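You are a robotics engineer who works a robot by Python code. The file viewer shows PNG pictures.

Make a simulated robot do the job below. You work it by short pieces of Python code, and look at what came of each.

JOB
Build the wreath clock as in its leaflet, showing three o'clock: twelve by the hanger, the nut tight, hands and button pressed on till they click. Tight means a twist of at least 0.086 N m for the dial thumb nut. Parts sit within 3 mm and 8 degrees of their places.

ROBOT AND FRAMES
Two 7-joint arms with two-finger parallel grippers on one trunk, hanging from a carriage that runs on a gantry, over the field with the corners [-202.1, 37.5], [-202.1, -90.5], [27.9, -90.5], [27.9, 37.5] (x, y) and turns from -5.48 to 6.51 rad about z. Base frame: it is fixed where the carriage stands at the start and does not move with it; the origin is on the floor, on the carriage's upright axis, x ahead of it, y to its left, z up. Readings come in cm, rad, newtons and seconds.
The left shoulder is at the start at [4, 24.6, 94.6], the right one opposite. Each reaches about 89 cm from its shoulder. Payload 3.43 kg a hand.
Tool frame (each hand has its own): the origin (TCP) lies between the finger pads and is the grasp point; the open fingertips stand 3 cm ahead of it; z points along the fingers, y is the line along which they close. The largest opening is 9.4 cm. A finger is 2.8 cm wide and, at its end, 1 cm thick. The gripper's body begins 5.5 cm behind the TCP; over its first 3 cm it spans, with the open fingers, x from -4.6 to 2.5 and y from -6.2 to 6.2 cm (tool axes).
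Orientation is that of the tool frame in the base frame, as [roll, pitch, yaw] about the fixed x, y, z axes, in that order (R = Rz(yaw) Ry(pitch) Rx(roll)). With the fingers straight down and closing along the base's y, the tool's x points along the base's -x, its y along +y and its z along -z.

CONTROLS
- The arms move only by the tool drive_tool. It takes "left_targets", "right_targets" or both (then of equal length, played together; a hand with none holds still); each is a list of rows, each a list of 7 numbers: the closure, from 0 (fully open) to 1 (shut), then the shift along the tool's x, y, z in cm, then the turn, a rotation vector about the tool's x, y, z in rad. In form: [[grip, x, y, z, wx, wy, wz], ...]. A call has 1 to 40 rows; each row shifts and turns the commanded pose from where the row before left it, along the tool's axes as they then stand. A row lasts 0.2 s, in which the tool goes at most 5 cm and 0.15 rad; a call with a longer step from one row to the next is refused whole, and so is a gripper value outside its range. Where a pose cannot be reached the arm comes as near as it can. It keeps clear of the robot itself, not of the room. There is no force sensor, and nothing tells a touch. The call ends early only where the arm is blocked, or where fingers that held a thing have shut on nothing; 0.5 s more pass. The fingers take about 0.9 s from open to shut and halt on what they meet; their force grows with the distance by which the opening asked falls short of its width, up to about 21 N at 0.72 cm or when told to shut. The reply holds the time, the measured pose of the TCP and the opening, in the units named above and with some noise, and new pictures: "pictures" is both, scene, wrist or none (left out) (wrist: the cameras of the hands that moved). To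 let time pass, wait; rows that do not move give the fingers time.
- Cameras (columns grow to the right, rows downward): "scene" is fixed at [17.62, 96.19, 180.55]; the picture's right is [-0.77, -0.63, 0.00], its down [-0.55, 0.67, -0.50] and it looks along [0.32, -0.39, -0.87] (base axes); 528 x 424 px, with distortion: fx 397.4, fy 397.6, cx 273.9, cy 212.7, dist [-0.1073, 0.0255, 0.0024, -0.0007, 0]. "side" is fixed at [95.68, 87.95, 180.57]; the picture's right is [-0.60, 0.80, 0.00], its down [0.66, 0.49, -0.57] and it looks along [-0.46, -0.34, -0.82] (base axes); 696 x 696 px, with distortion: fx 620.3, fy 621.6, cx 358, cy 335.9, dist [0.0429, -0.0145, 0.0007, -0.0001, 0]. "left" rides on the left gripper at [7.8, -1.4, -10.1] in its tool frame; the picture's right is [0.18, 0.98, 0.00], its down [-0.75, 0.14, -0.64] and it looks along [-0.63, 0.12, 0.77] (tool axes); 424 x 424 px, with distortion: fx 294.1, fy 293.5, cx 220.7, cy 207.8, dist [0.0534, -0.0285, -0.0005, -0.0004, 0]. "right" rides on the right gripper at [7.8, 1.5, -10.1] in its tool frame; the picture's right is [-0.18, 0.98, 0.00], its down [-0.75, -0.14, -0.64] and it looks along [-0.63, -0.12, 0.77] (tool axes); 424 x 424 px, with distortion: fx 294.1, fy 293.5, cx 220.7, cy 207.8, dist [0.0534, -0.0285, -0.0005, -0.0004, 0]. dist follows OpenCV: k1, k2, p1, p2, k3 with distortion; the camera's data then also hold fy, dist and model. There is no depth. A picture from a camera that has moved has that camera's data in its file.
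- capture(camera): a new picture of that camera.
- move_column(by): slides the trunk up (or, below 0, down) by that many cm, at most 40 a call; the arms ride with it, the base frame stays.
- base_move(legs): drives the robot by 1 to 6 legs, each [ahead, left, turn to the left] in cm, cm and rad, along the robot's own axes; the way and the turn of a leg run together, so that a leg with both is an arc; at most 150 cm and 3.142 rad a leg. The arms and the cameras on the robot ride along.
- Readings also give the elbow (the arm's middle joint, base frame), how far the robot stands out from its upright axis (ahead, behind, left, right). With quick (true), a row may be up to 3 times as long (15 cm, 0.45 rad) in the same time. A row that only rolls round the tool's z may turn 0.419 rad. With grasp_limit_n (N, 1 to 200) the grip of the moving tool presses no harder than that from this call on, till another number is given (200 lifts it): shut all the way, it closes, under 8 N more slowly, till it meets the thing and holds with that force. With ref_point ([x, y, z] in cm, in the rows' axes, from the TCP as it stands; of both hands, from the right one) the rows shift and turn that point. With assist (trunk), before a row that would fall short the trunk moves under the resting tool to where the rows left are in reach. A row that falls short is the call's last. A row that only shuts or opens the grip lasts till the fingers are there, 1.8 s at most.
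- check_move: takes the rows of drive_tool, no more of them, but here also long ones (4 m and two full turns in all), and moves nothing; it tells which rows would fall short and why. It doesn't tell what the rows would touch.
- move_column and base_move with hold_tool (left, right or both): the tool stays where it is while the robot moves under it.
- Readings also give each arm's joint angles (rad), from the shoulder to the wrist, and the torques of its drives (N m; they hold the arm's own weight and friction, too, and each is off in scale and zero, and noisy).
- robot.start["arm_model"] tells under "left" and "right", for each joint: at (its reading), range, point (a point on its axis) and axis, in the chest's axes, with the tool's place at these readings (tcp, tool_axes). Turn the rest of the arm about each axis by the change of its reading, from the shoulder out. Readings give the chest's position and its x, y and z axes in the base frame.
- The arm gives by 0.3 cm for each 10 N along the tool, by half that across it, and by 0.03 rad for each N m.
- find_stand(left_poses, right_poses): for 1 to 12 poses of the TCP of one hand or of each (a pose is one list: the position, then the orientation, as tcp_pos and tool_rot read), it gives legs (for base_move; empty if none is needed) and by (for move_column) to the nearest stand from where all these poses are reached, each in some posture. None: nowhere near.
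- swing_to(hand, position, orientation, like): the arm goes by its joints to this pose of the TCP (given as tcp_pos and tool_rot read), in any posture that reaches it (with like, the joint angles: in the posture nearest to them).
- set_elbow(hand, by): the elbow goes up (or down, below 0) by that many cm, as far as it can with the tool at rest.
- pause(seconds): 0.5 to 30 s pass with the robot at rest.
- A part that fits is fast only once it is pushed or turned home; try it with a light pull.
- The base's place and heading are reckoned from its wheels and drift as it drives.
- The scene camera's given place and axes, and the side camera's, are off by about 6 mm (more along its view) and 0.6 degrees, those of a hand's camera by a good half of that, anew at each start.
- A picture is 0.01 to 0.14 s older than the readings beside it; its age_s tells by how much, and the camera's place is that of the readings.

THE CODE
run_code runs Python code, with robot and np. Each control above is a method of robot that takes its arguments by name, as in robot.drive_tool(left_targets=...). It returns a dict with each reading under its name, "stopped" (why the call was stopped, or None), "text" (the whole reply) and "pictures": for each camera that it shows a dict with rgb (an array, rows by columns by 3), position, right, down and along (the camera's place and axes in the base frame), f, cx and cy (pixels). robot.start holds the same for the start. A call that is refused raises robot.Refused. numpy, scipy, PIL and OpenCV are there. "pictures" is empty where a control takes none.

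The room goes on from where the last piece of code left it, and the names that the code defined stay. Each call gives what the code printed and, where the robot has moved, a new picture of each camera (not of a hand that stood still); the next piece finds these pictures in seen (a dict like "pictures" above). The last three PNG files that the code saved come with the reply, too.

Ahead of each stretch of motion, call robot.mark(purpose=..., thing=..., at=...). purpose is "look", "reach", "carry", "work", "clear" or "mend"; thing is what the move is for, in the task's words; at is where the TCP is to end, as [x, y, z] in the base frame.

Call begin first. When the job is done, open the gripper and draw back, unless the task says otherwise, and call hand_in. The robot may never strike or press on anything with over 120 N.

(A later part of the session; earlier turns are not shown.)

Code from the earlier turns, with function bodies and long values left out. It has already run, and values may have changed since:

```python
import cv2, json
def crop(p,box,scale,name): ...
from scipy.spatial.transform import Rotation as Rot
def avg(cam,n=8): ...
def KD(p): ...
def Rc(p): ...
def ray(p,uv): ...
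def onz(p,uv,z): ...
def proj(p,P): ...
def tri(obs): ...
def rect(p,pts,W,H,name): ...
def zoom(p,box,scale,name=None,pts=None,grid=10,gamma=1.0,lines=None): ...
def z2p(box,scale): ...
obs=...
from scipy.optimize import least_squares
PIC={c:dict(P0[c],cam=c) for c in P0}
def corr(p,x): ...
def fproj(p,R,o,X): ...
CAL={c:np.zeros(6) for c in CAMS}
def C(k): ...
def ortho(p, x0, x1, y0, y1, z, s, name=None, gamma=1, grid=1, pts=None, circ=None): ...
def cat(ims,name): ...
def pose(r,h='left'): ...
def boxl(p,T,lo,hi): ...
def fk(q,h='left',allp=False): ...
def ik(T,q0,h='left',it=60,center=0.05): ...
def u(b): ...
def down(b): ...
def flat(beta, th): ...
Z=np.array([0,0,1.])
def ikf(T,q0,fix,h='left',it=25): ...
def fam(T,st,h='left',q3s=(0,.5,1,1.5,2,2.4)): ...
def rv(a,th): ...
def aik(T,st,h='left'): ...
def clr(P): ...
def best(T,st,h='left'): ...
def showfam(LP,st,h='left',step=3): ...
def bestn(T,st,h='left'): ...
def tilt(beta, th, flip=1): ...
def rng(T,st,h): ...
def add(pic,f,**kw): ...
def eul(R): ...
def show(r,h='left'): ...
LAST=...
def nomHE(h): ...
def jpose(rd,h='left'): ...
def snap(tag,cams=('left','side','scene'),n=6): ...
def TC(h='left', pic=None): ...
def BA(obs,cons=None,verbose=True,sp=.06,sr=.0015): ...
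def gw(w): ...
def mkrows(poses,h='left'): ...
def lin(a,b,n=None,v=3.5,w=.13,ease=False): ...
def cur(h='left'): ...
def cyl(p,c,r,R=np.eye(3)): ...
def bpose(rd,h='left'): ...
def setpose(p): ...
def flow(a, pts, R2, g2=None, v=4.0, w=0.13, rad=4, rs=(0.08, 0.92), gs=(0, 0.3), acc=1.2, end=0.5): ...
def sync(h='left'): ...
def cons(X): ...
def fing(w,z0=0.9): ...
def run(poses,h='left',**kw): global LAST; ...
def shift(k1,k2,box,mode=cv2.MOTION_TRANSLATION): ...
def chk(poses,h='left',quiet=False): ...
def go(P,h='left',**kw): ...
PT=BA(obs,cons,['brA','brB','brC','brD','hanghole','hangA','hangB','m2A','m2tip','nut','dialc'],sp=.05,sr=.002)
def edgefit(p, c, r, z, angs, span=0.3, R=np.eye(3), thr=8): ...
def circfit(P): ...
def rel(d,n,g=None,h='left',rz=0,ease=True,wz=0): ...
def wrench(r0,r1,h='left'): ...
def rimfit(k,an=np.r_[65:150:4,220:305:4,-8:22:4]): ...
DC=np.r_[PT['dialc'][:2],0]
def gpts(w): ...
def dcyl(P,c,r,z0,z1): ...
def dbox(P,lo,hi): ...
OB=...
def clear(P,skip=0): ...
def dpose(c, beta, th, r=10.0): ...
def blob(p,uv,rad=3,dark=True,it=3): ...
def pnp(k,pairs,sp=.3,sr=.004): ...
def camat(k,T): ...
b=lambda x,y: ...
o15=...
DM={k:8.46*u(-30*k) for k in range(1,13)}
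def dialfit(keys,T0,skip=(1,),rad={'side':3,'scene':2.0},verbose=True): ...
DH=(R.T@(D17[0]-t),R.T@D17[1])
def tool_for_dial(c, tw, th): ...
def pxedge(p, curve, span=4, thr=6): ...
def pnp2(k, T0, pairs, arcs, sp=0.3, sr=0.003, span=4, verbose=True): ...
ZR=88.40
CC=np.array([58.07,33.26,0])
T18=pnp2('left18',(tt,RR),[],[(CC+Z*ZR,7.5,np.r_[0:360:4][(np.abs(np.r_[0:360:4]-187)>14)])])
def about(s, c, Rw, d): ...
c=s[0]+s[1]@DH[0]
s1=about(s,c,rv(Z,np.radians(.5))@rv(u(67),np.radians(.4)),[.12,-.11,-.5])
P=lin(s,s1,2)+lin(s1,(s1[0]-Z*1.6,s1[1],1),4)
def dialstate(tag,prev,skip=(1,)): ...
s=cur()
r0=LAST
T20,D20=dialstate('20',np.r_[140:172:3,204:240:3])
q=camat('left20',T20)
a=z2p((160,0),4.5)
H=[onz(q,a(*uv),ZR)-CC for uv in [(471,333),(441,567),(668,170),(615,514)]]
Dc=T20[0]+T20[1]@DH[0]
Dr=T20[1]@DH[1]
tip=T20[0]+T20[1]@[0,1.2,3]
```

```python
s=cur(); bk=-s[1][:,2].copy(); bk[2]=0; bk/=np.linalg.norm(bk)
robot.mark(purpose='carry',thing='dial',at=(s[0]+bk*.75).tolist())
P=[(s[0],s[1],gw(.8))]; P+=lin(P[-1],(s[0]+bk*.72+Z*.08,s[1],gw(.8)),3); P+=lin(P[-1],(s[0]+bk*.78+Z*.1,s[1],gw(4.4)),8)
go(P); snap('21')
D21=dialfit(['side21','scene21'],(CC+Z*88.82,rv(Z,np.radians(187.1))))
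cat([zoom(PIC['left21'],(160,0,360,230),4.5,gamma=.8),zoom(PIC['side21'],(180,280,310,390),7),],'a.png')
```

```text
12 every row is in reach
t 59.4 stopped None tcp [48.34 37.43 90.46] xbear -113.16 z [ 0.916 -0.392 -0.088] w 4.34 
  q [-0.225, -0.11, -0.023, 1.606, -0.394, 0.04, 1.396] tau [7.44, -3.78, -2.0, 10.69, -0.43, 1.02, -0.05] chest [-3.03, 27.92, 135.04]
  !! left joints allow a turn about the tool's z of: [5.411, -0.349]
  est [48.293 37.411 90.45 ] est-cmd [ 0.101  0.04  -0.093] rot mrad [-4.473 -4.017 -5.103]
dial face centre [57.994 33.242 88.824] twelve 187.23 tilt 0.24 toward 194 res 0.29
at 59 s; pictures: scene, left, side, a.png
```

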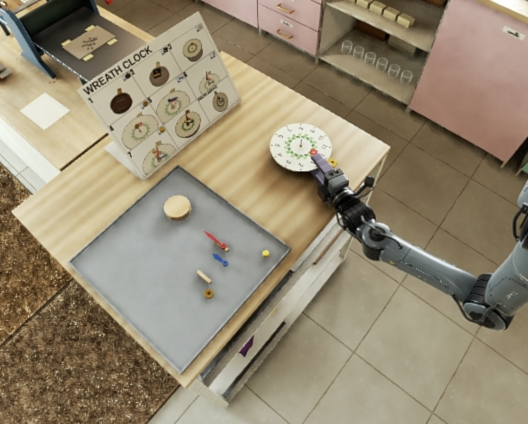

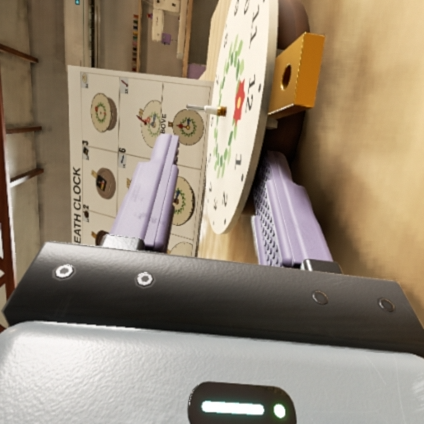

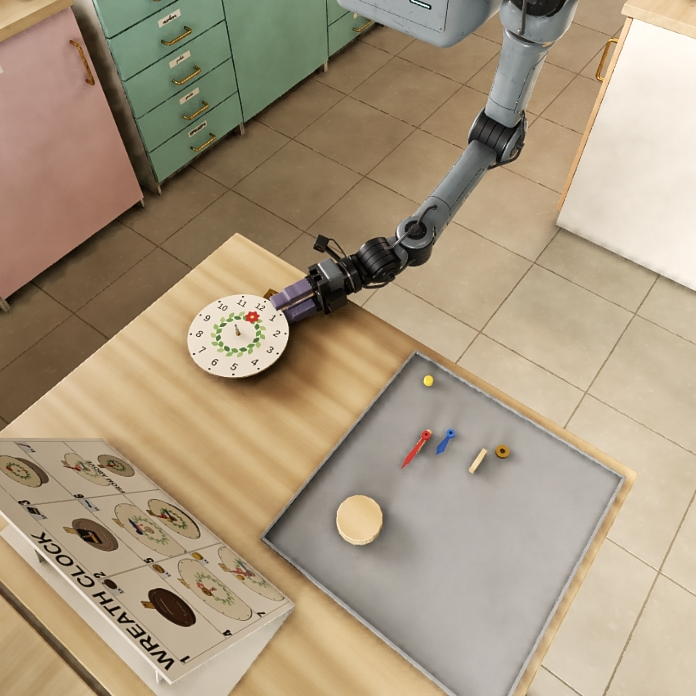

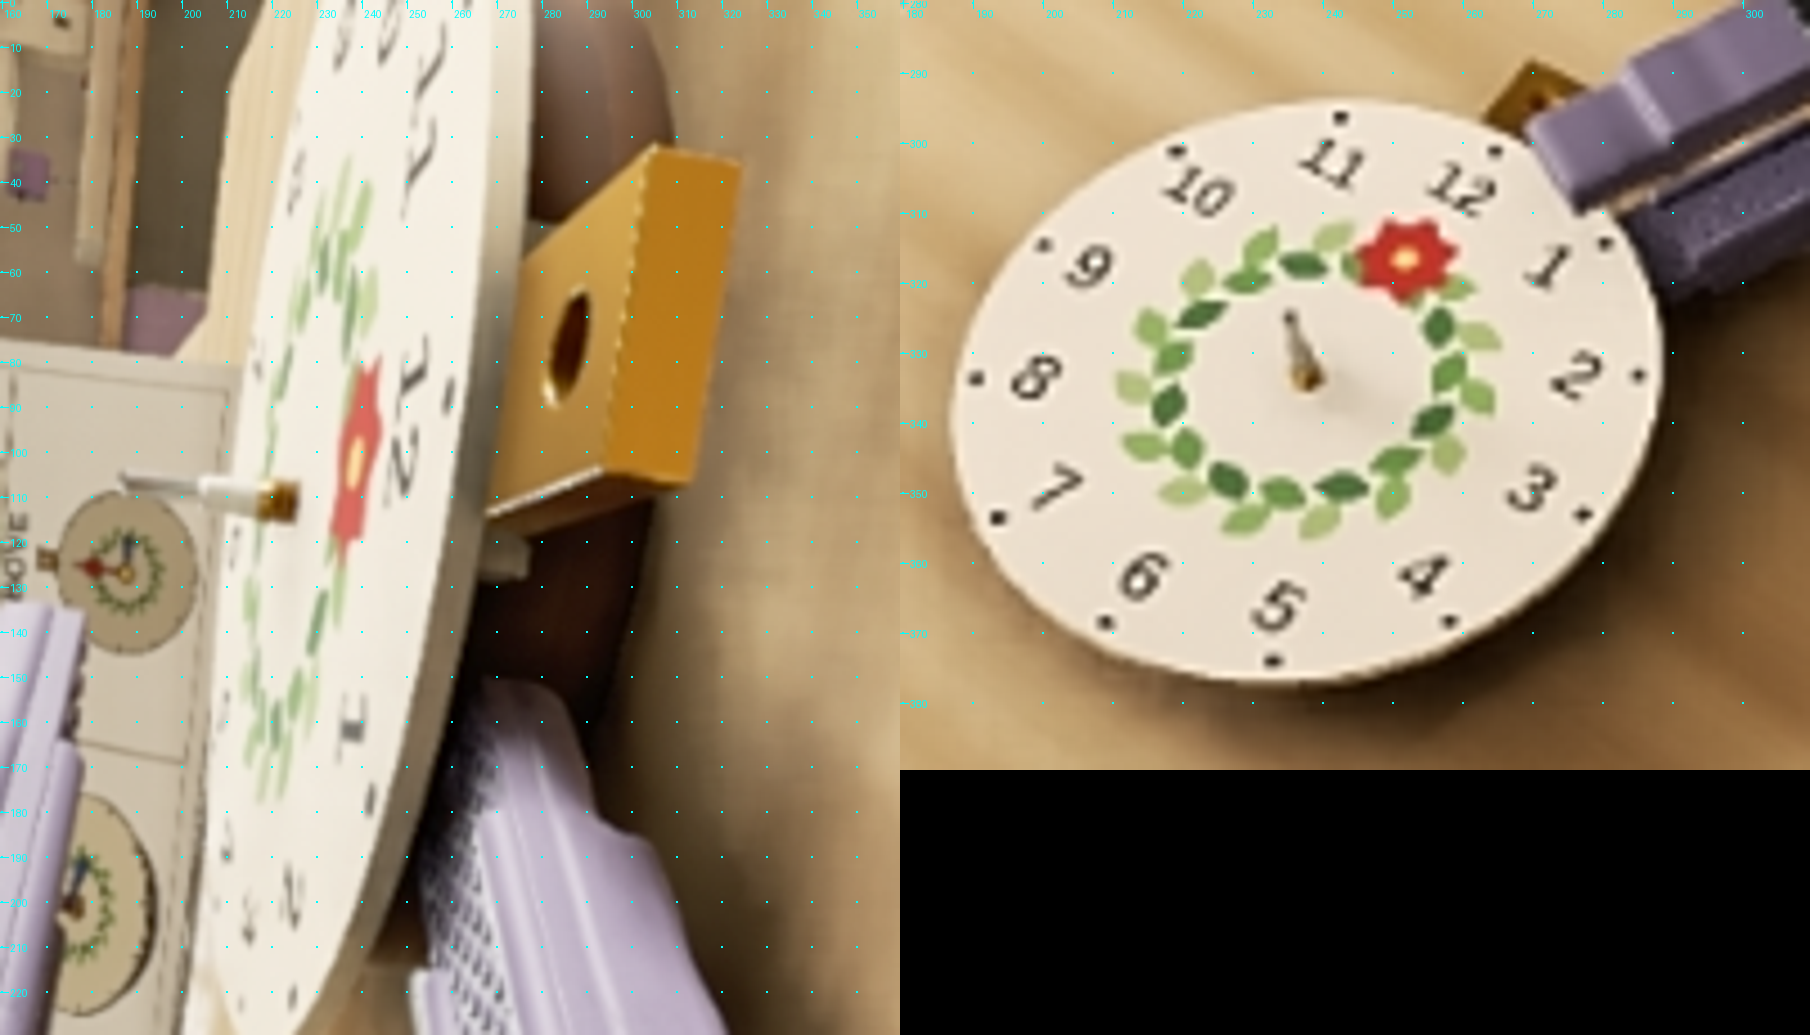

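```python
t,R=PIC['left21']['T']; DC2=np.array([58.03,33.25,88.82]); a=z2p((160,0),4.5); RD=rv(Z,np.radians(187.2))
T21=pnp2('left21',(t+T20[0]-PIC['left20']['T'][0],R),[(DC2+RD@DM[12],a(449,397)),(DC2+RD@DM[1],a(370,802)),(DC2+RD@DM[2],a(293,997)),(DC2+RD@[4.3,0,0],a(354,459))],[(DC2,9,np.r_[120:225:3]),(DC2-Z*.4,9,np.r_[120:175:3])],sp=.12)
q=camat('left21',T21)
zoom(q,(178,90,238,125),16,'a.png',lines=[cyl(q,DC2+Z*z,r) for z,r in [(0,.4),(.55,.4),(1.5,.3),(2.8,.18)]])
p=C('left5'); e=edgefit(p,PT['nut'],1.1,87.01,np.r_[0:360:3],.2,thr=3); X=np.array([onz(p,k,87.01) for k in e]); cf=circfit(X); print(cf)
v=X[:,:2]-cf[0][:2]; an=np.arctan2(v[:,1],v[:,0]); rr=np.linalg.norm(v,axis=1)-cf[0][2]; ok=np.abs(rr)<.05; zc=(rr[ok]*np.exp(12j*an[ok])).mean(); print('vertex at',np.degrees(np.angle(zc))/12,abs(zc)*2)
ortho(p,46,55,78,85,87.01,90,'b.png')
```

```text
left21 offset [0.088 0.02  0.005] mrad [5.026 0.998 0.443] n 50 res 0.09 [ 0.1  0.1  0.6 -0.4  0.3  0.1  0.5  1.1]
(array([48.419, 82.224,  1.08 ]), np.float64(0.0068597331675432915), 120)
vertex at -7.611032673424446 0.011802936293085965
at 59 s; pictures: a.png, b.png
```

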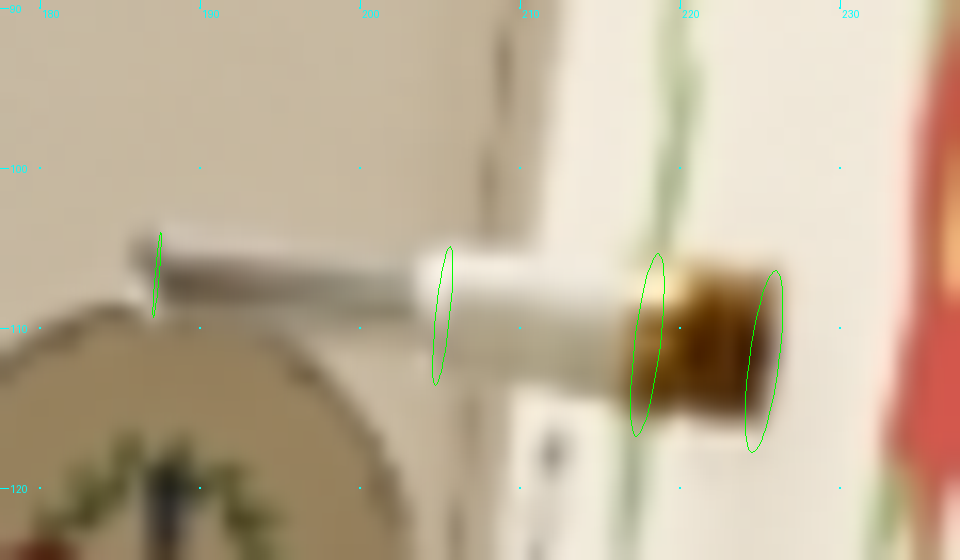

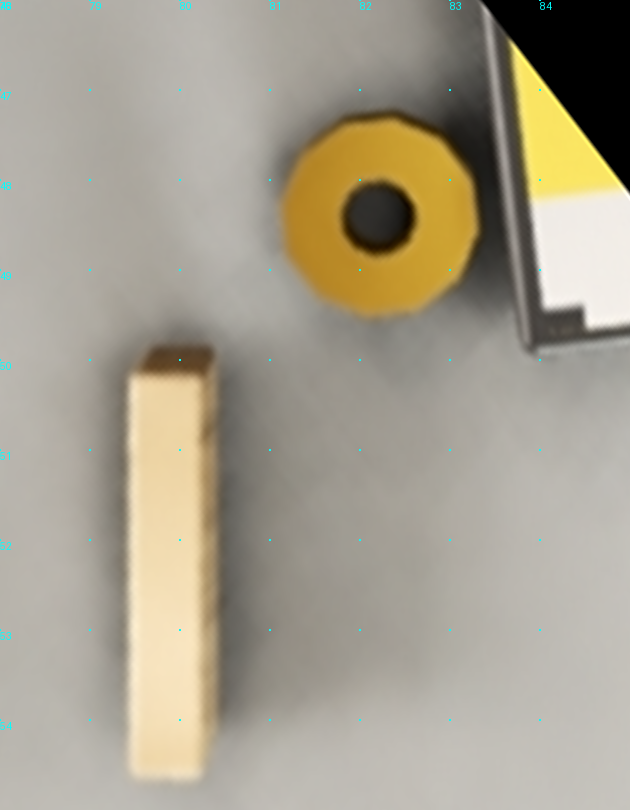

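```python
for n in [10,12,13,14,15,16,18]:
    zc=(rr[ok]*np.exp(n*1j*an[ok])).mean(); print(n,'vertex at',np.degrees(np.angle(zc))/n,abs(zc)*2)
NUT=np.array([48.39,82.25,87.0])
s=cur(); P1=lin(s,(s[0]+bk*2.0+Z*.05,s[1],s[2]),2)
P2=flow(P1[-1],[P1[-1][0]+bk*1.2+Z*5,NUT+[0,-3,8.5],NUT+Z*4.6],down(300),gw(3.4),v=3.6,acc=1,rs=(.1,.93),gs=(.3,.6))
OB['dial']=lambda P:dcyl(P,CC,9,88.4,88.82); OB['rest']=lambda P:dcyl(P,DC,3.6,0,88.4)
clear([s]+P1+P2,skip=2); chk(P1+P2)
```

```text
10 vertex at -9.478239834093852 0.0012634214631734471
12 vertex at -7.611032673424446 0.011802936293085965
13 vertex at 4.021778712548242 0.0011659565410744785
14 vertex at -12.23526342068196 0.0006895858161733742
15 vertex at 11.248579048115962 0.0003969799462723174
16 vertex at -4.616746825255869 0.0006526893016559247
18 vertex at -7.685755383252295 0.0004937326747255062
{'table': (0.77, 3.3), 'case': (2.47, 3.3), 'hanger': (2.2, 3.3), 'dial': (0.98, 3.3), 'bar': (1.91, 22.0), 'nut': (1.65, 22.0), 'tray': (2.27, 22.0)}
21 every row is in reach
at 59 s; pictures: scene, side
```

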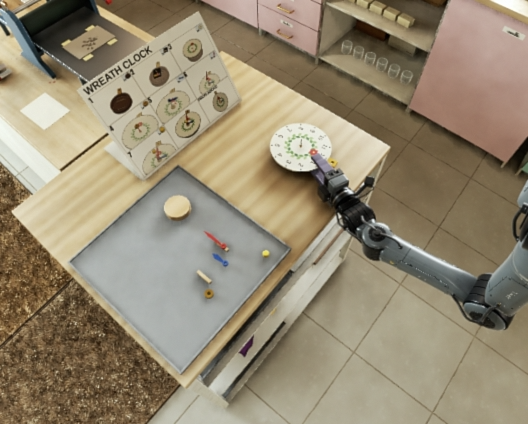

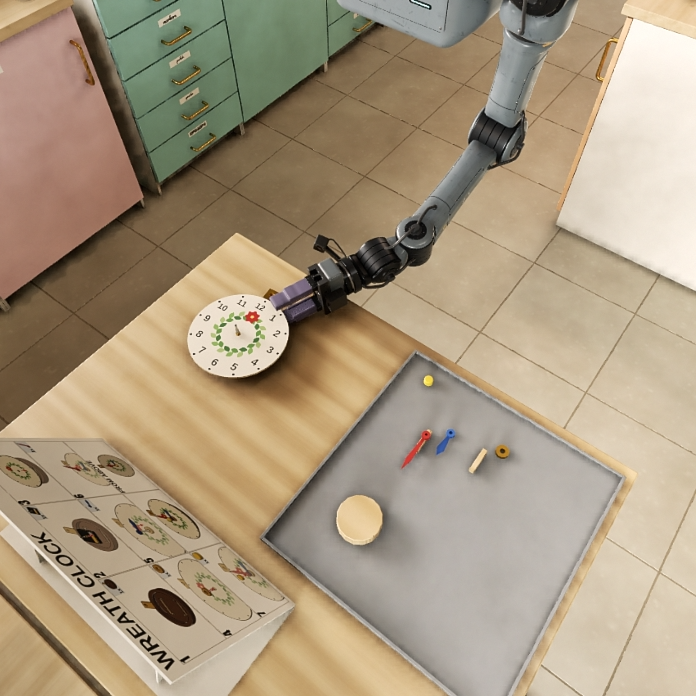

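```python
robot.mark(purpose='clear',thing='dial',at=P1[-1][0].tolist())
go(P1)
P2=flow(cur(),[P1[-1][0]+bk*1.2+Z*5,NUT+[0,-3,8.5],NUT+Z*4.0],down(307.4),gw(3.4),v=3.6,acc=1,rs=(.1,.93),gs=(.3,.6))
robot.mark(purpose='reach',thing='dial thumb nut',at=(NUT+Z*2.4).tolist())
go(P2); snap('22',('left','side','scene','right'))
D22=dialfit(['side22','scene22'],(CC+Z*88.82,rv(Z,np.radians(187.1))),skip=())
p=C('left22'); zoom(p,(120,40,320,240),5,'a.png',pts=proj(p,[PT[k] for k in ['nut','barA','barB','barC','barD']]))
e=edgefit(p,NUT,1.08,87.0,307+np.r_[95:265:3],.25,thr=3); cf=circfit([onz(p,k,87.0) for k in e]); print(cf); t,R=p['T']; print(R.T@(np.r_[cf[0][:2],87]-t))
```

```text
2 every row is in reach
t 60.2 stopped None tcp [46.45 38.14 90.51] xbear -113.16 z [ 0.916 -0.392 -0.088] w 4.34 
  q [-0.278, -0.099, -0.014, 1.658, -0.407, 0.045, 1.405] tau [5.55, -2.41, -1.18, 10.86, -0.6, 1.21, 0.01] chest [-3.02, 27.92, 135.04]
  !! left joints allow a turn about the tool's z of: [5.236, -0.524]
  est [46.441 38.169 90.532] est-cmd [ 0.092  0.02  -0.061] rot mrad [-3.015 -4.576 -4.972]
20 every row is in reach
t 64.5 stopped None tcp [48.48 82.28 90.81] xbear -53.00 z [ 0.002 -0.001 -1.   ] w 3.54 
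  q [0.534, 0.3, 0.668, 1.077, -0.843, -1.723, 2.339] tau [18.28, 9.53, -0.65, 9.75, -0.17, 0.07, -0.08] chest [-3.03, 27.93, 134.98]
  !! left joints allow a turn about the tool's z of: [5.934, -2.618]
  est [48.463 82.253 90.825] est-cmd [ 0.073  0.003 -0.175] rot mrad [-1.429 -1.688 -6.357]
dial face centre [57.988 33.235 88.813] twelve 187.23 tilt 0.22 toward 194 res 0.32
(array([48.29 , 82.485,  1.082]), np.float64(0.005922820010273), 39)
[-0.248  0.022  3.781]
at 65 s; pictures: scene, left, side, a.png
```

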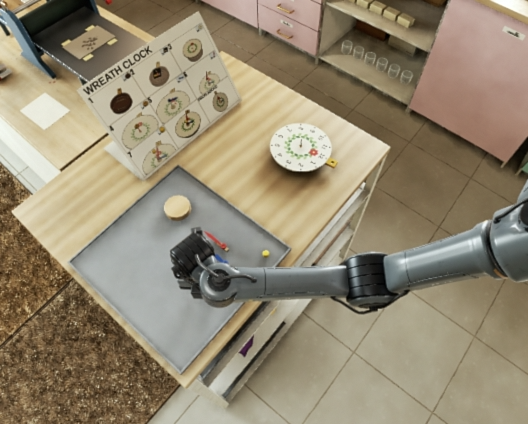

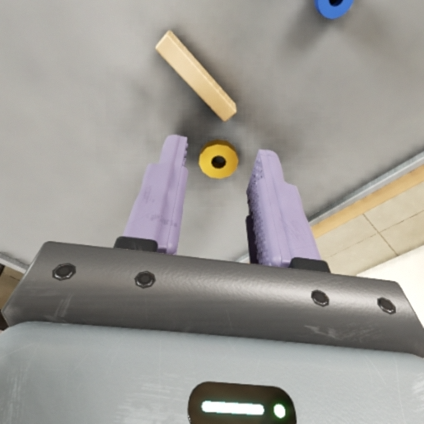

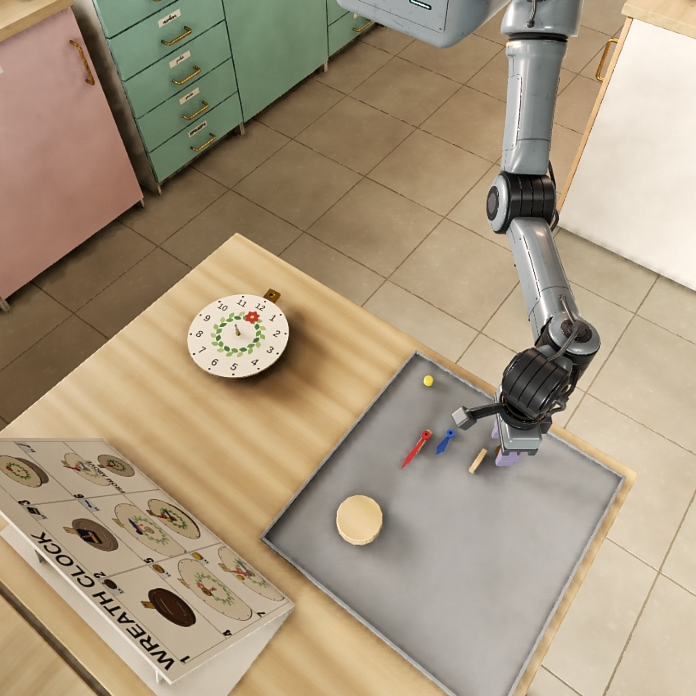

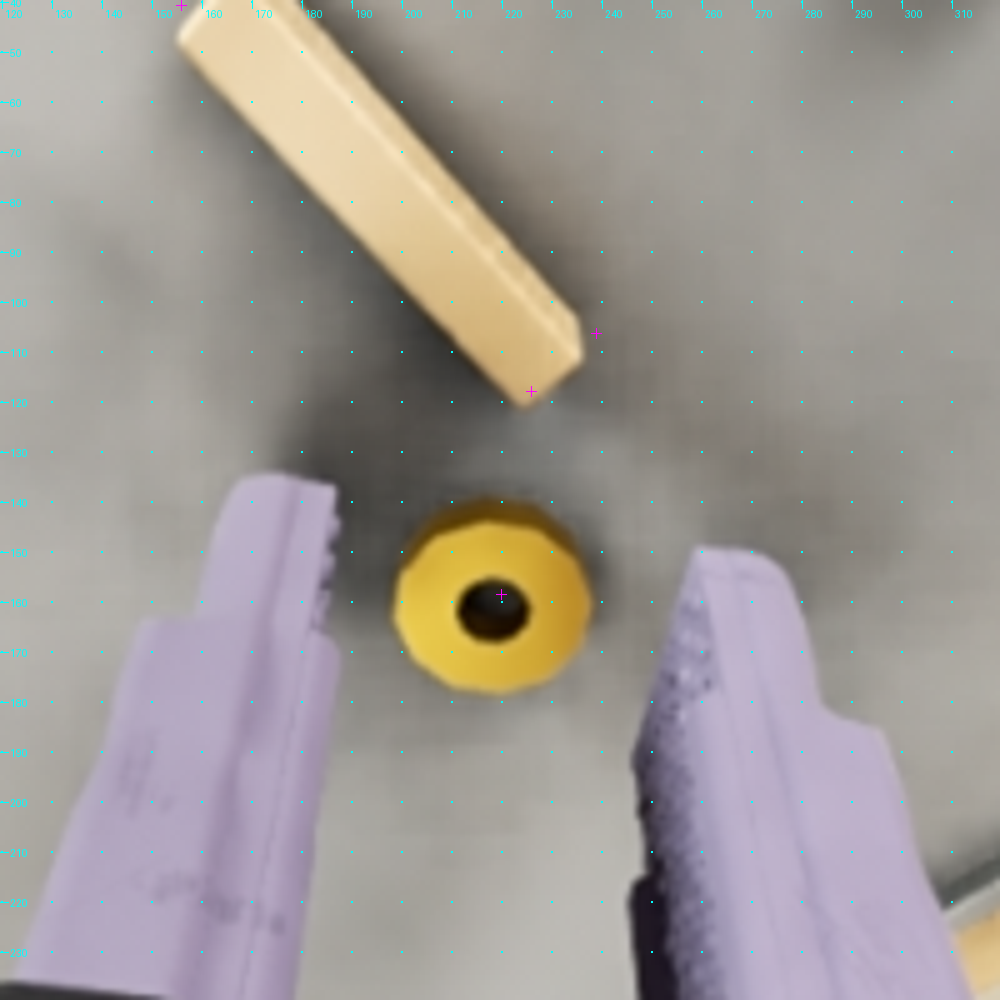

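```python
a=z2p((120,40),5)
add('left22',a,nut=(494,610),barA=(584,360),barB=(524,409),barC=(174,38))
obs['nut']['left22']=tuple(proj(C('left22'),[48.29,82.485,87])[0]); obs['nut']['left5']=tuple(proj(C('left5'),[48.419,82.224,87.01])[0]); print(obs['nut'])
for k,v in o15.items(): obs[k]['left15']=v
CAL0={k:v.copy() for k,v in CAL.items()}; PT0=dict(PT)
PT=BA(obs,cons,['nut','barA','barB','dialc','bluehole','redhole','button','brA','mvA'],sp=.07,sr=.002)
tc=TC(); print(tc['position'])
p=C('left22');e=edgefit(p,NUT,1.08,87.0,307+np.r_[95:265:3],.3,thr=3)
for z in [3.5,3.65,3.8]: print(z,circfit([onz(tc,k,z) for k in e]))
```

```text
{'scene': (208.3, 292.9), 'side': (502.05555555555554, 450.3888888888889), 'left1': (249.83333333333334, 146.83333333333331), 'left2': (235.6, 232.4), 'left5': (np.float64(275.60664688732516), np.float64(52.82709998933777)), 'left6': (225.1, 235.5), 'left22': (np.float64(217.92327603534838), np.float64(161.724980711099))}
scene [0.14  0.366 0.334] [-0.298  0.434 -0.056] sd [0.249 0.319 0.184] [0.167 0.137 0.1  ]
side [ 0.061  0.024 -0.691] [-0.386  0.229  0.012] sd [0.249 0.278 0.152] [0.153 0.129 0.093]
left [ 0.103 -0.107 -0.81 ] [-0.159 -0.016  0.21 ] sd [0.036 0.042 0.076] [0.117 0.102 0.092]
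right [ 0.056 -0.023  0.031] [-0.091 -0.037  0.189] sd [0.17  0.166 0.209] [0.17  0.167 0.175]
  left [0.01 0.09 0.02] [ 0.04 -0.03 -0.16]
  left1 [-0.02  0.    0.06] [ 0.02 -0.05  0.  ]
  left5 [-0.    0.   -0.01] [ 0.02  0.01 -0.03]
  right2 [ 0.04  0.   -0.02] [ 0.01 -0.12 -0.15]
  left2 [-0.02 -0.   -0.01] [-0.01  0.    0.06]
  left6 [ 0.01  0.   -0.02] [-0.    0.01 -0.01]
  left22 [-0.   -0.06 -0.01] [-0.04 -0.    0.01]
  left15 [-0.01 -0.02 -0.01] [ 0.    0.01 -0.02]
  left3 [-0.01  0.01 -0.01] [ 0.01  0.02 -0.02]
  right1 [-0.03  0.02 -0.01] [ 0.04  0.04 -0.01]
  right [-0.16 -0.03  0.02] [ 0.02 -0.03 -0.06]
  left10 [ 0.    0.07 -0.01] [ 0.04 -0.    0.03]
  left9 [ 0.04 -0.01  0.  ] [ 0.01 -0.03 -0.02]
  left14 [ 0.01 -0.01  0.  ] [-0.01 -0.01 -0.01]
fingers [1.358 0.084] [ 0.081 -0.152 -0.231  0.16  -0.274  0.03   0.045 -0.188]
button [44.48 65.45 87.45] sd [0.05 0.05 0.08] 
bluehole [50.64 73.89 87.19] sd [0.05 0.05 0.09] 
redhole [53.85 70.98 88.21] sd [0.06 0.05 0.09] 
nut [48.37 82.32 87.17] sd [0.04 0.04 0.07] 
dialc [71.39 70.47 88.99] sd [0.06 0.06 0.06] 
mvA [41.52 93.   88.09] sd [0.05 0.05 0.06] 
mvB [47.02 92.72 88.06] sd [0.04 0.05 0.07] {'left1': [0.2, 1.2]}
mvD [41.82 99.37 88.1 ] sd [0.05 0.06 0.07] {'side': [-1.1, 1.4]}
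brA [55.32 29.82 87.8 ] sd [0.07 0.07 0.1 ] 
barA [49.96 79.63 87.51] sd [0.04 0.04 0.07] 
barB [49.98 80.42 87.5 ] sd [0.04 0.04 0.07] 
[  8.38   -1.46  -10.693]
3.5 (array([-0.08 , -0.003,  1.074]), np.float64(0.0058076473059276434), 53)
3.65 (array([-0.17 ,  0.013,  1.085]), np.float64(0.005864008772403118), 53)
3.8 (array([-0.259,  0.028,  1.096]), np.float64(0.005920251359416984), 53)
at 65 s; pictures: none, as the robot has not moved
```

```python
r0=LAST
robot.mark(purpose='reach',thing='dial thumb nut',at=[48.37,82.35,89.65])
go(rel([-.16,.01,1.15],3)); snap('23',('left',)); print(wrench(r0,LAST))
def toolcirc(k,c,r,z,an,zs=None,span=.25,thr=3):
    tc=TC('left',k); e=edgefit(tc,c,r,z,an,span,thr=thr); cf=circfit([onz(tc,q,z) for q in e]); e=edgefit(tc,cf[0][:2],cf[0][2],z,an,min(span,.12),thr=thr)
    for z_ in zs or [z]: cf=circfit([onz(tc,q,z_) for q in e]); print(k,z_,cf)
    return cf[0]
toolcirc('left23',(0,0),1.08,2.5,np.r_[95:265:3],[2.35,2.5,2.65])
zoom(PIC['left23'],(150,110,290,220),7,'a.png')
```

```text
3 every row is in reach
t 65.4 stopped None tcp [48.44 82.22 89.7 ] xbear -53.00 z [ 0.004 -0.002 -1.   ] w 3.54 
  q [0.52, 0.314, 0.644, 1.051, -0.826, -1.681, 2.337] tau [17.64, 10.56, 0.04, 9.65, -0.1, -0.04, -0.07] chest [-3.03, 27.92, 134.98]
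  !! left joints allow a turn about the tool's z of: [6.283, -3.84]
  est [48.403 82.239 89.686] est-cmd [ 0.118 -0.132 -0.164] rot mrad [-1.872 -3.685 -6.494]
[ 0.463 -1.832  0.901]
left23 2.35 (array([0.048, 0.029, 1.083]), np.float64(0.007311236387136377), 57)
left23 2.5 (array([-0.047,  0.046,  1.095]), np.float64(0.007393056324119351), 57)
left23 2.65 (array([-0.143,  0.064,  1.107]), np.float64(0.0074748068707639614), 57)
at 65 s; pictures: scene, left, side, a.png
```

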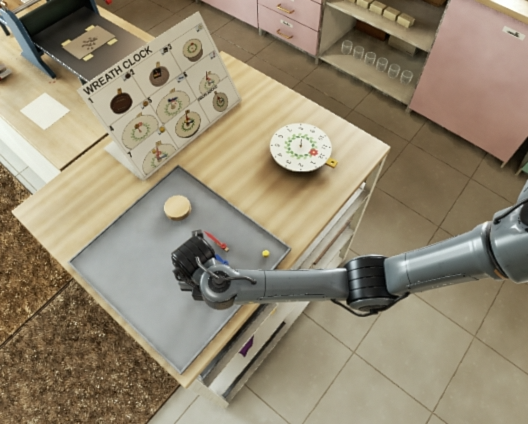

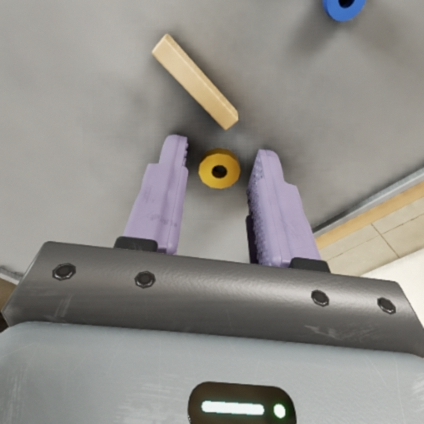

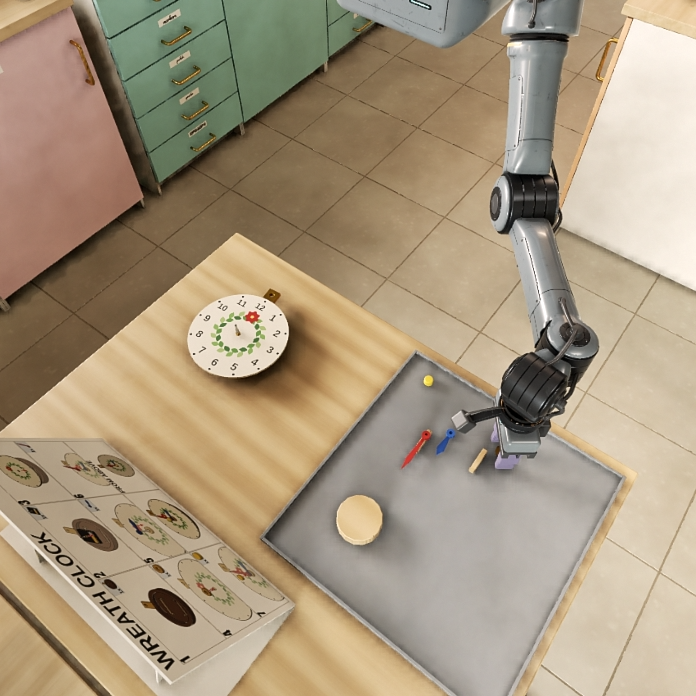

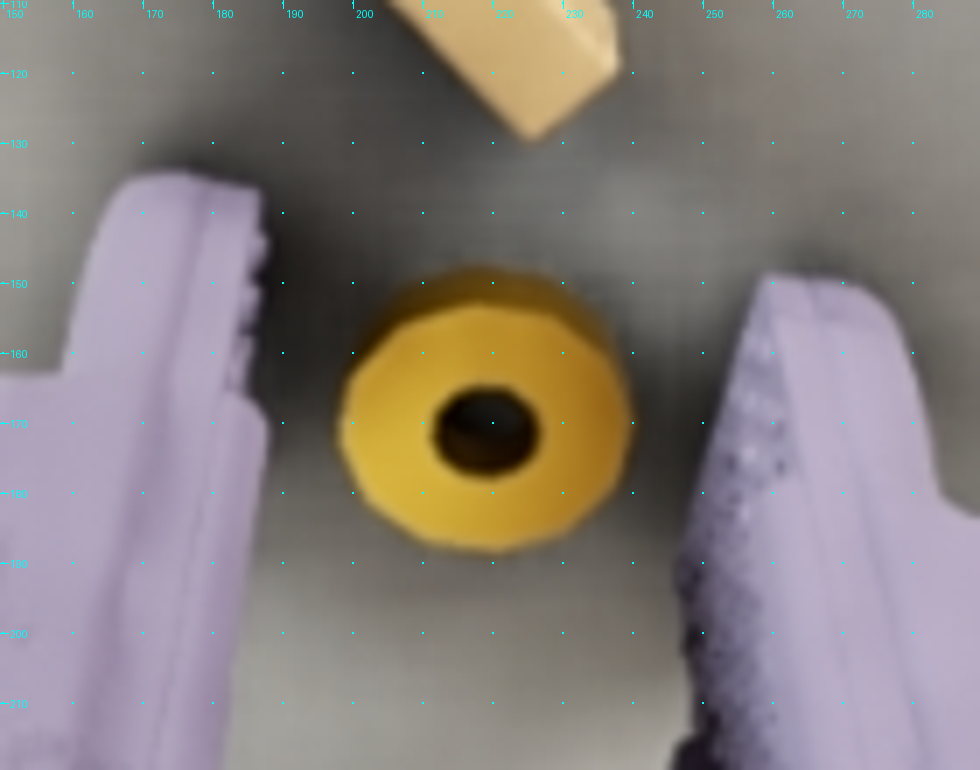

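```python
s=cur(); P=rel([-.03,.02,.04],1); P+=[(P[-1][0],P[-1][1],1.0)]
go(P); snap('24',('left',))
robot.mark(purpose='carry',thing='dial thumb nut',at=[58.0,33.3,92.6])
go(rel([0,0,-2.2],2)); snap('25',('left',))
print(shift('left24','left25',(203,145,235,185)))
toolcirc('left25',(0,0),1.08,2.47,np.r_[120:240:3],[2.47]);toolcirc('left25',(0,0),.41,2.47,np.r_[0:360:6],[2.47],span=.2)
cat([zoom(PIC[k],(170,120,275,210),8) for k in ['left24','left25']],'a.png')
D22=dialfit(['side22','scene22'],(CC+Z*88.98,rv(Z,np.radians(187.1))),skip=())
```

```text
2 every row is in reach
t 66.3 stopped None tcp [48.44 82.23 89.66] xbear -53.00 z [ 0.004 -0.002 -1.   ] w 1.96 
  q [0.52, 0.316, 0.644, 1.051, -0.826, -1.679, 2.337] tau [17.27, 10.58, 0.29, 9.13, -0.12, 0.11, -0.06] chest [-3.03, 27.93, 134.99]
  !! left joints allow a turn about the tool's z of: [6.283, -3.84]
  est [48.406 82.293 89.683] est-cmd [ 0.155 -0.089 -0.127] rot mrad [-1.345 -4.378 -6.146]
2 every row is in reach
t 67.2 stopped None tcp [48.29 82.44 91.7 ] xbear -53.00 z [ 0.004 -0.002 -1.   ] w 1.96 
  q [0.553, 0.295, 0.703, 1.084, -0.918, -1.759, 2.386] tau [18.59, 10.39, -0.87, 9.32, 0.05, -0.06, -0.11] chest [-3.04, 27.92, 134.95]
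  !! left joints allow a turn about the tool's z of: [5.934, -2.618]
  est [48.291 82.413 91.751] est-cmd [ 0.04   0.03  -0.259] rot mrad [-1.373 -3.763 -6.336]
(0.538858533134062, array([[ 1.   ,  0.   , -1.457],
       [ 0.   ,  1.   ,  3.234]], dtype=float32))
left25 2.47 (array([-0.079,  0.04 ,  1.02 ]), np.float64(0.009501303123295779), 34)
left25 2.47 (array([-0.016,  0.006,  0.419]), np.float64(0.008504393715720981), 57)
dial face centre [57.912 33.275 88.999] twelve 187.16 tilt 0.14 toward 181 res 0.25
at 67 s; pictures: scene, left, side, a.png
```

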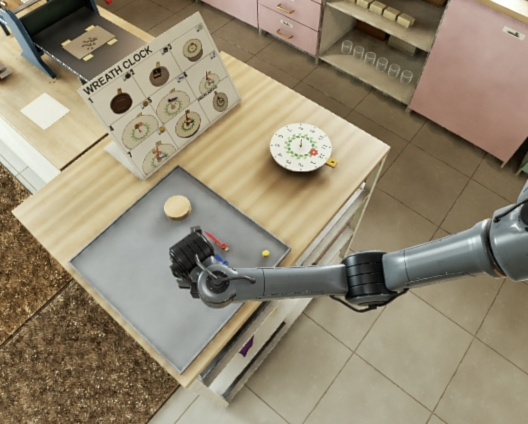

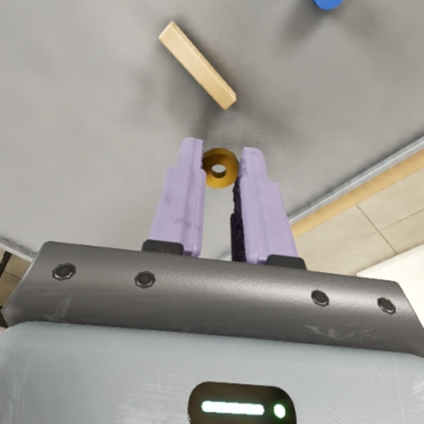

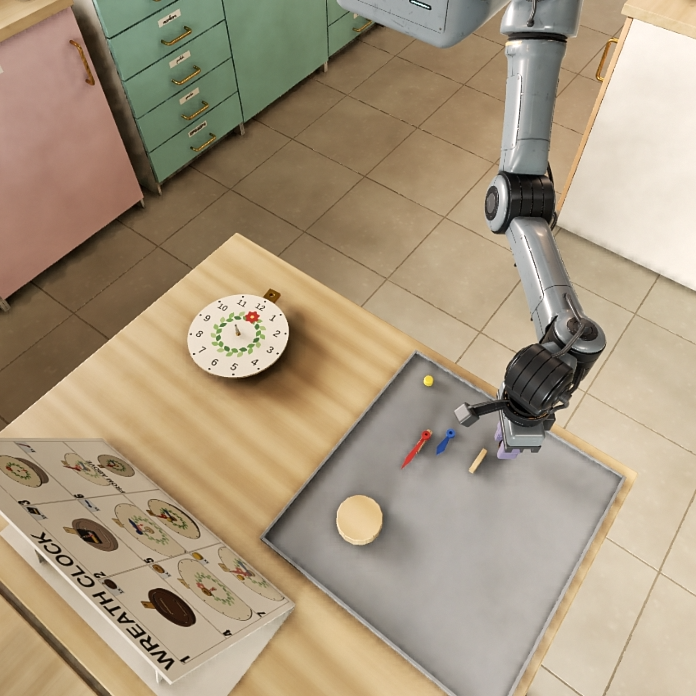

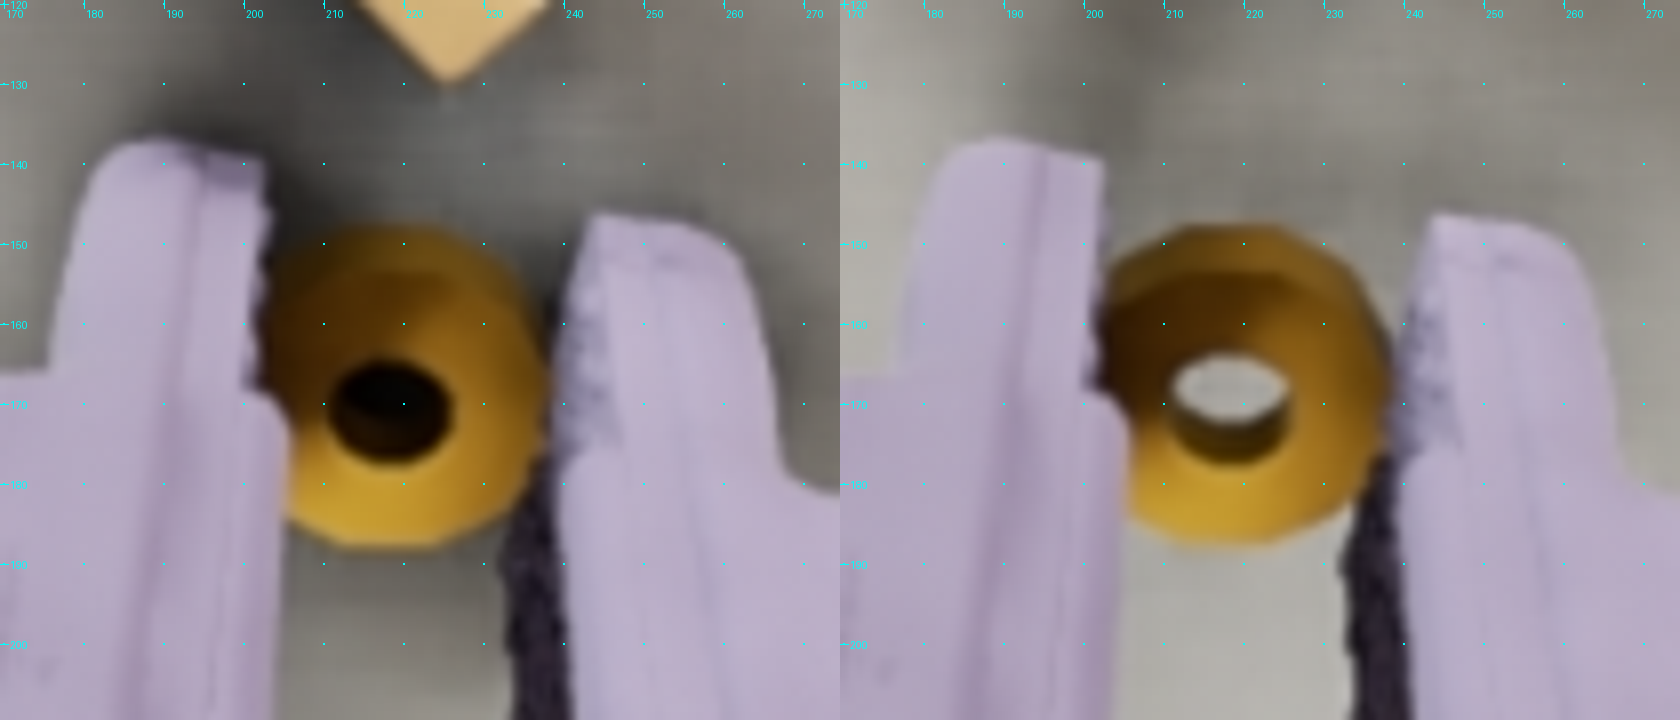

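```python
CC=np.array([57.97,33.28,0]); ZF=88.98; RD=rv(Z,np.radians(187.15))
s=cur(); tgt=CC+Z*95.9
P=flow(s,[s[0]+[.8,-4,2.5],tgt+[-1,5,.6],tgt],down(307.4),v=3.2,acc=.7,rad=4,end=.4)
robot.mark(purpose='carry',thing='dial thumb nut',at=[57.97,33.28,92.6])
go(P); snap('26')
p=C('left26'); zoom(p,(30,0,424,280),3.3,'a.png',grid=20,pts=proj(p,[CC+Z*ZF+RD@DM[k] for k in DM]),lines=[cyl(p,CC+Z*(ZF+z),r) for z,r in [(0,.4),(.6,.4),(1.6,.3),(2.9,.18),(0,9)]])
zoom(p,(180,110,265,195),10,'b.png')
```

```text
20 every row is in reach
t 71.5 stopped None tcp [58.06 33.24 95.89] xbear -52.77 z [ 0.002 -0.001 -1.   ] w 1.96 
  q [0.674, -0.215, -0.192, 1.058, -0.239, -1.761, 2.737] tau [22.27, -5.87, -0.2, 10.18, -0.07, -0.06, -0.01] chest [-3.03, 27.92, 135.02]
  !! left joints allow a turn about the tool's z of: [6.283, -1.745]
  est [58.03  33.225 95.89 ] est-cmd [ 0.06  -0.055 -0.01 ] rot mrad [-1.073 -2.31  -3.193]
at 71 s; pictures: scene, left, side, a.png, b.png
```

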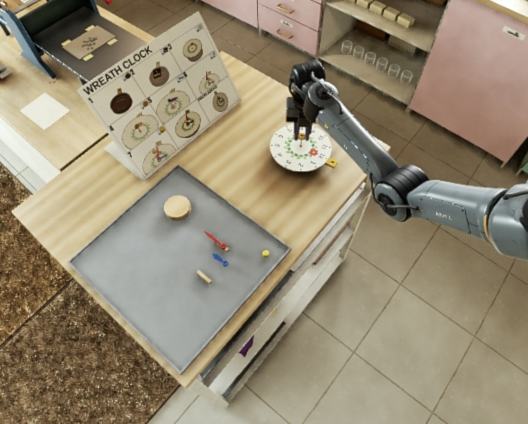

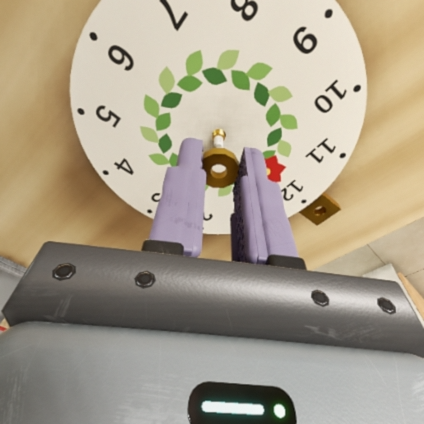

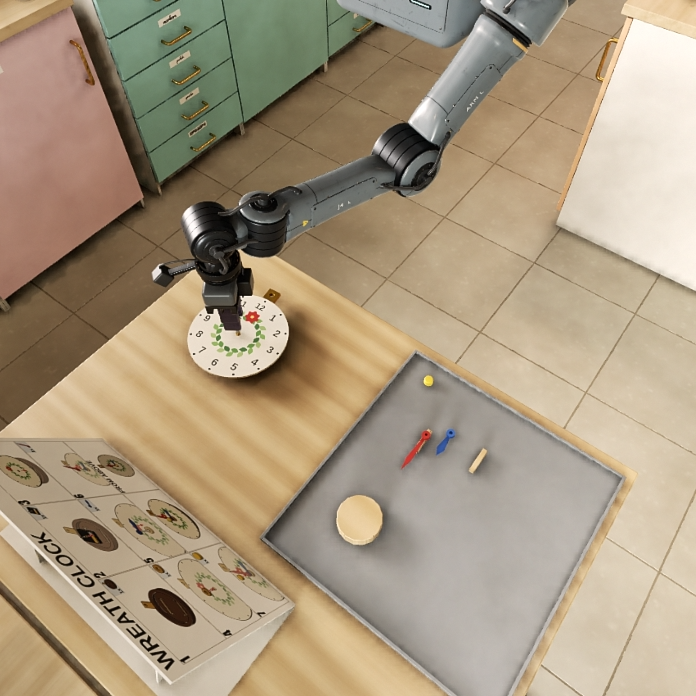

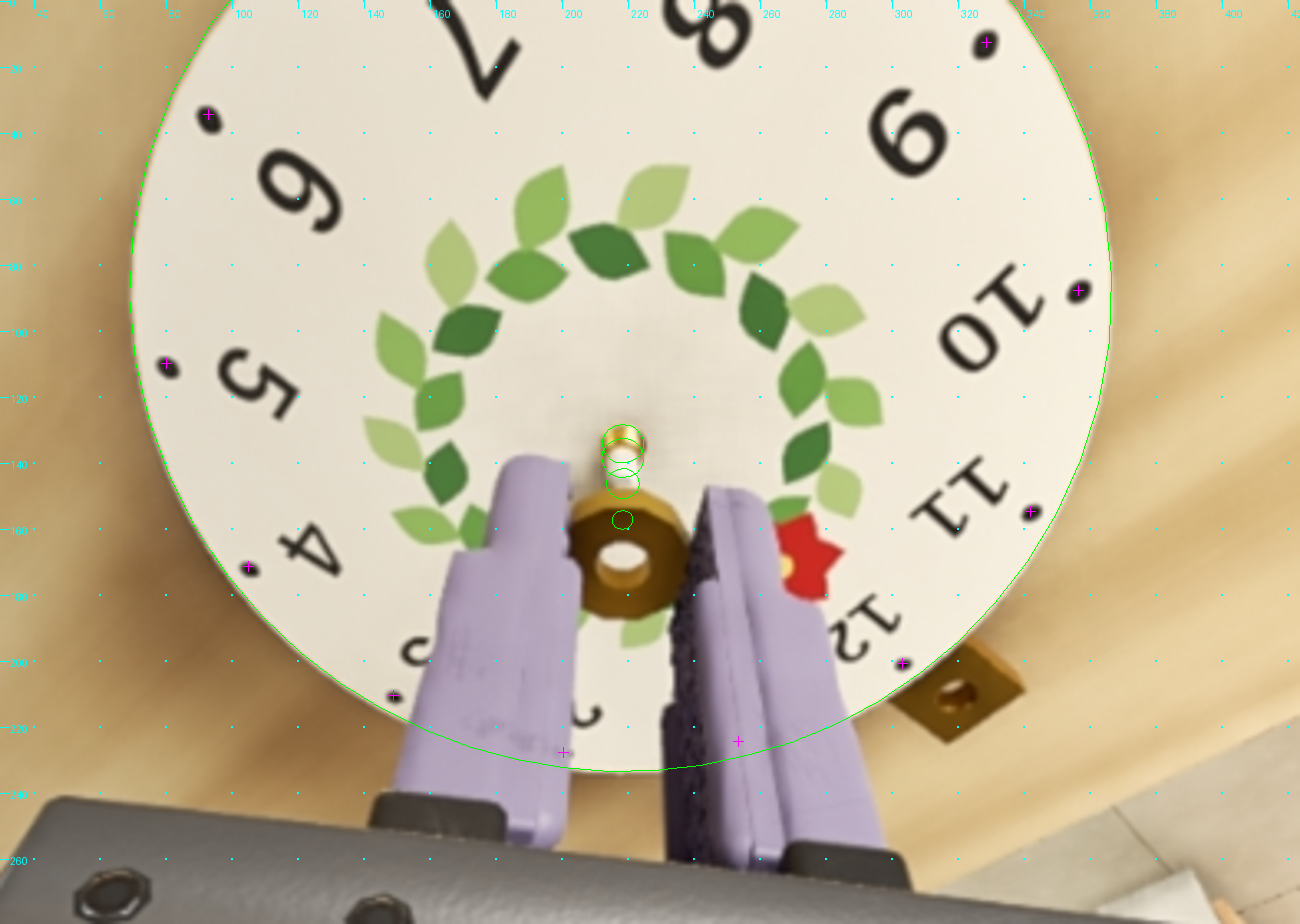

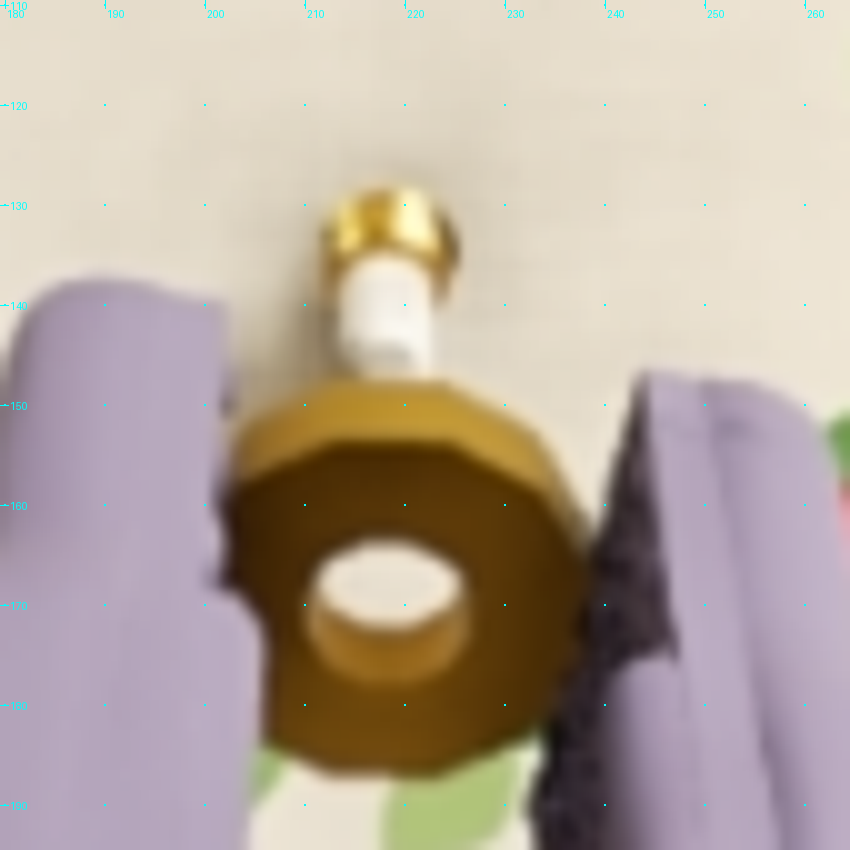

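```python
def occl(w):
    tc=TC(); m=np.zeros((424,424),np.uint8)
    for s in(-1,1):
        c=np.array([[x,s*y,z] for x in(-1.5,1.5) for y in(w/2-.3,w/2+1.7) for z in(-5,3.1)]); cv2.fillConvexPoly(m,cv2.convexHull(proj(tc,c).astype(np.int32)),1)
    cv2.fillConvexPoly(m,np.int32([[0,236],[424,282],[424,424],[0,424]]),1); return cv2.dilate(m,np.ones((7,7)))
def dialpnp(k,verbose=True,skip=()):
    p=PIC[k]; T=p['T']; m=occl(p['rd']['left_width']); g=p['rgb'].astype(float).mean(2); tc=TC(); Rt=Rc(tc); x=np.zeros(6); F=CC+Z*ZF
    def TT(x): return T[0]+x[:3],Rot.from_rotvec(x[3:]).as_matrix()@T[1]
    def pr(x,X): tt,RR=TT(x); return fproj(tc,Rt,tc['position'],(np.array(X)-tt)@RR)
    for it in range(2):
        O=[]
        for j in DM:
            X=F+RD@DM[j]; uv=pr(x,X)
            if j in skip or uv.min()<9 or uv.max()>414 or m[int(uv[1]),int(uv[0])]: continue
            c=X.copy()
            for _ in range(3):
                s=np.linspace(-.45,.45,31); A,B_=np.meshgrid(s,s); mm=np.hypot(A,B_)<(.45 if it==0 else .36); Q=c+np.stack([A,B_,0*A],-1); q=pr(x,Q).astype(np.float32)
                w=-cv2.remap(g.astype(np.float32),q[...,0],q[...,1],cv2.INTER_LINEAR,borderMode=cv2.BORDER_REPLICATE); bg=np.percentile(w[mm],30); con=w[mm].max()-bg; w=np.clip(w-bg-.3*con,0,None)*mm; c=(w[...,None]*Q).sum((0,1))/w.sum()
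            if con>35: O.append((j,X,pr(x,c)))
        XX=np.array([o[1] for o in O]); U=np.array([o[2] for o in O])
        s=least_squares(lambda x:np.r_[(pr(x,XX)-U).ravel()/.2,x[:3]/.3,x[3:]/[.003,.003,.05]],x,loss='cauchy',f_scale=1.5); x=s.x
    t,R=TT(x); c=R.T@(F-t); n=R.T@Z; tw=R.T@RD[:,0]; p['D']=(c,n,tw)
    if verbose: print(k,'dots',[o[0] for o in O],'res %.2f'%(np.abs(s.fun[:-6]).mean()*.2),'off',x[:3],'mrad',np.round(x[3:]*1000,1),'\n   face centre in tool',c,'normal',n,'twelve in tool %.2f'%np.degrees(np.arctan2(tw[1],tw[0])))
    return c,n
def shaftview(k,name=None,extra=[],d=(0,0),box=(180,110,265,195),sc=10):
    c,n,tw=PIC[k]['D']; tc=TC('left',k); c=c+[d[0],d[1],0]
    return zoom(tc,box,sc,name,lines=[cyl(tc,c+n*z,r) for z,r in [(0,.4),(.6,.4),(.6,.3),(1.6,.3),(2.9,.18)]]+[cyl(tc,e[:3],e[3]) for e in extra])
dialpnp('left26'); shaftview('left26','a.png',extra=[(-.016,.006,2.47,.42),(-.016,.006,3.07,.42),(-.016,.006,2.47,1.1),(-.016,.006,3.07,1.1)])
```

```text
left26 dots [4, 5, 6, 9, 10, 11, 12] res 0.05 off [ 0.046 -0.025 -0.017] mrad [ 0.2 -0.5 -3.1] 
   face centre in tool [-0.131  0.036  6.888] normal [ 0.002 -0.002 -1.   ] twelve in tool 119.89
at 71 s; pictures: a.png
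```

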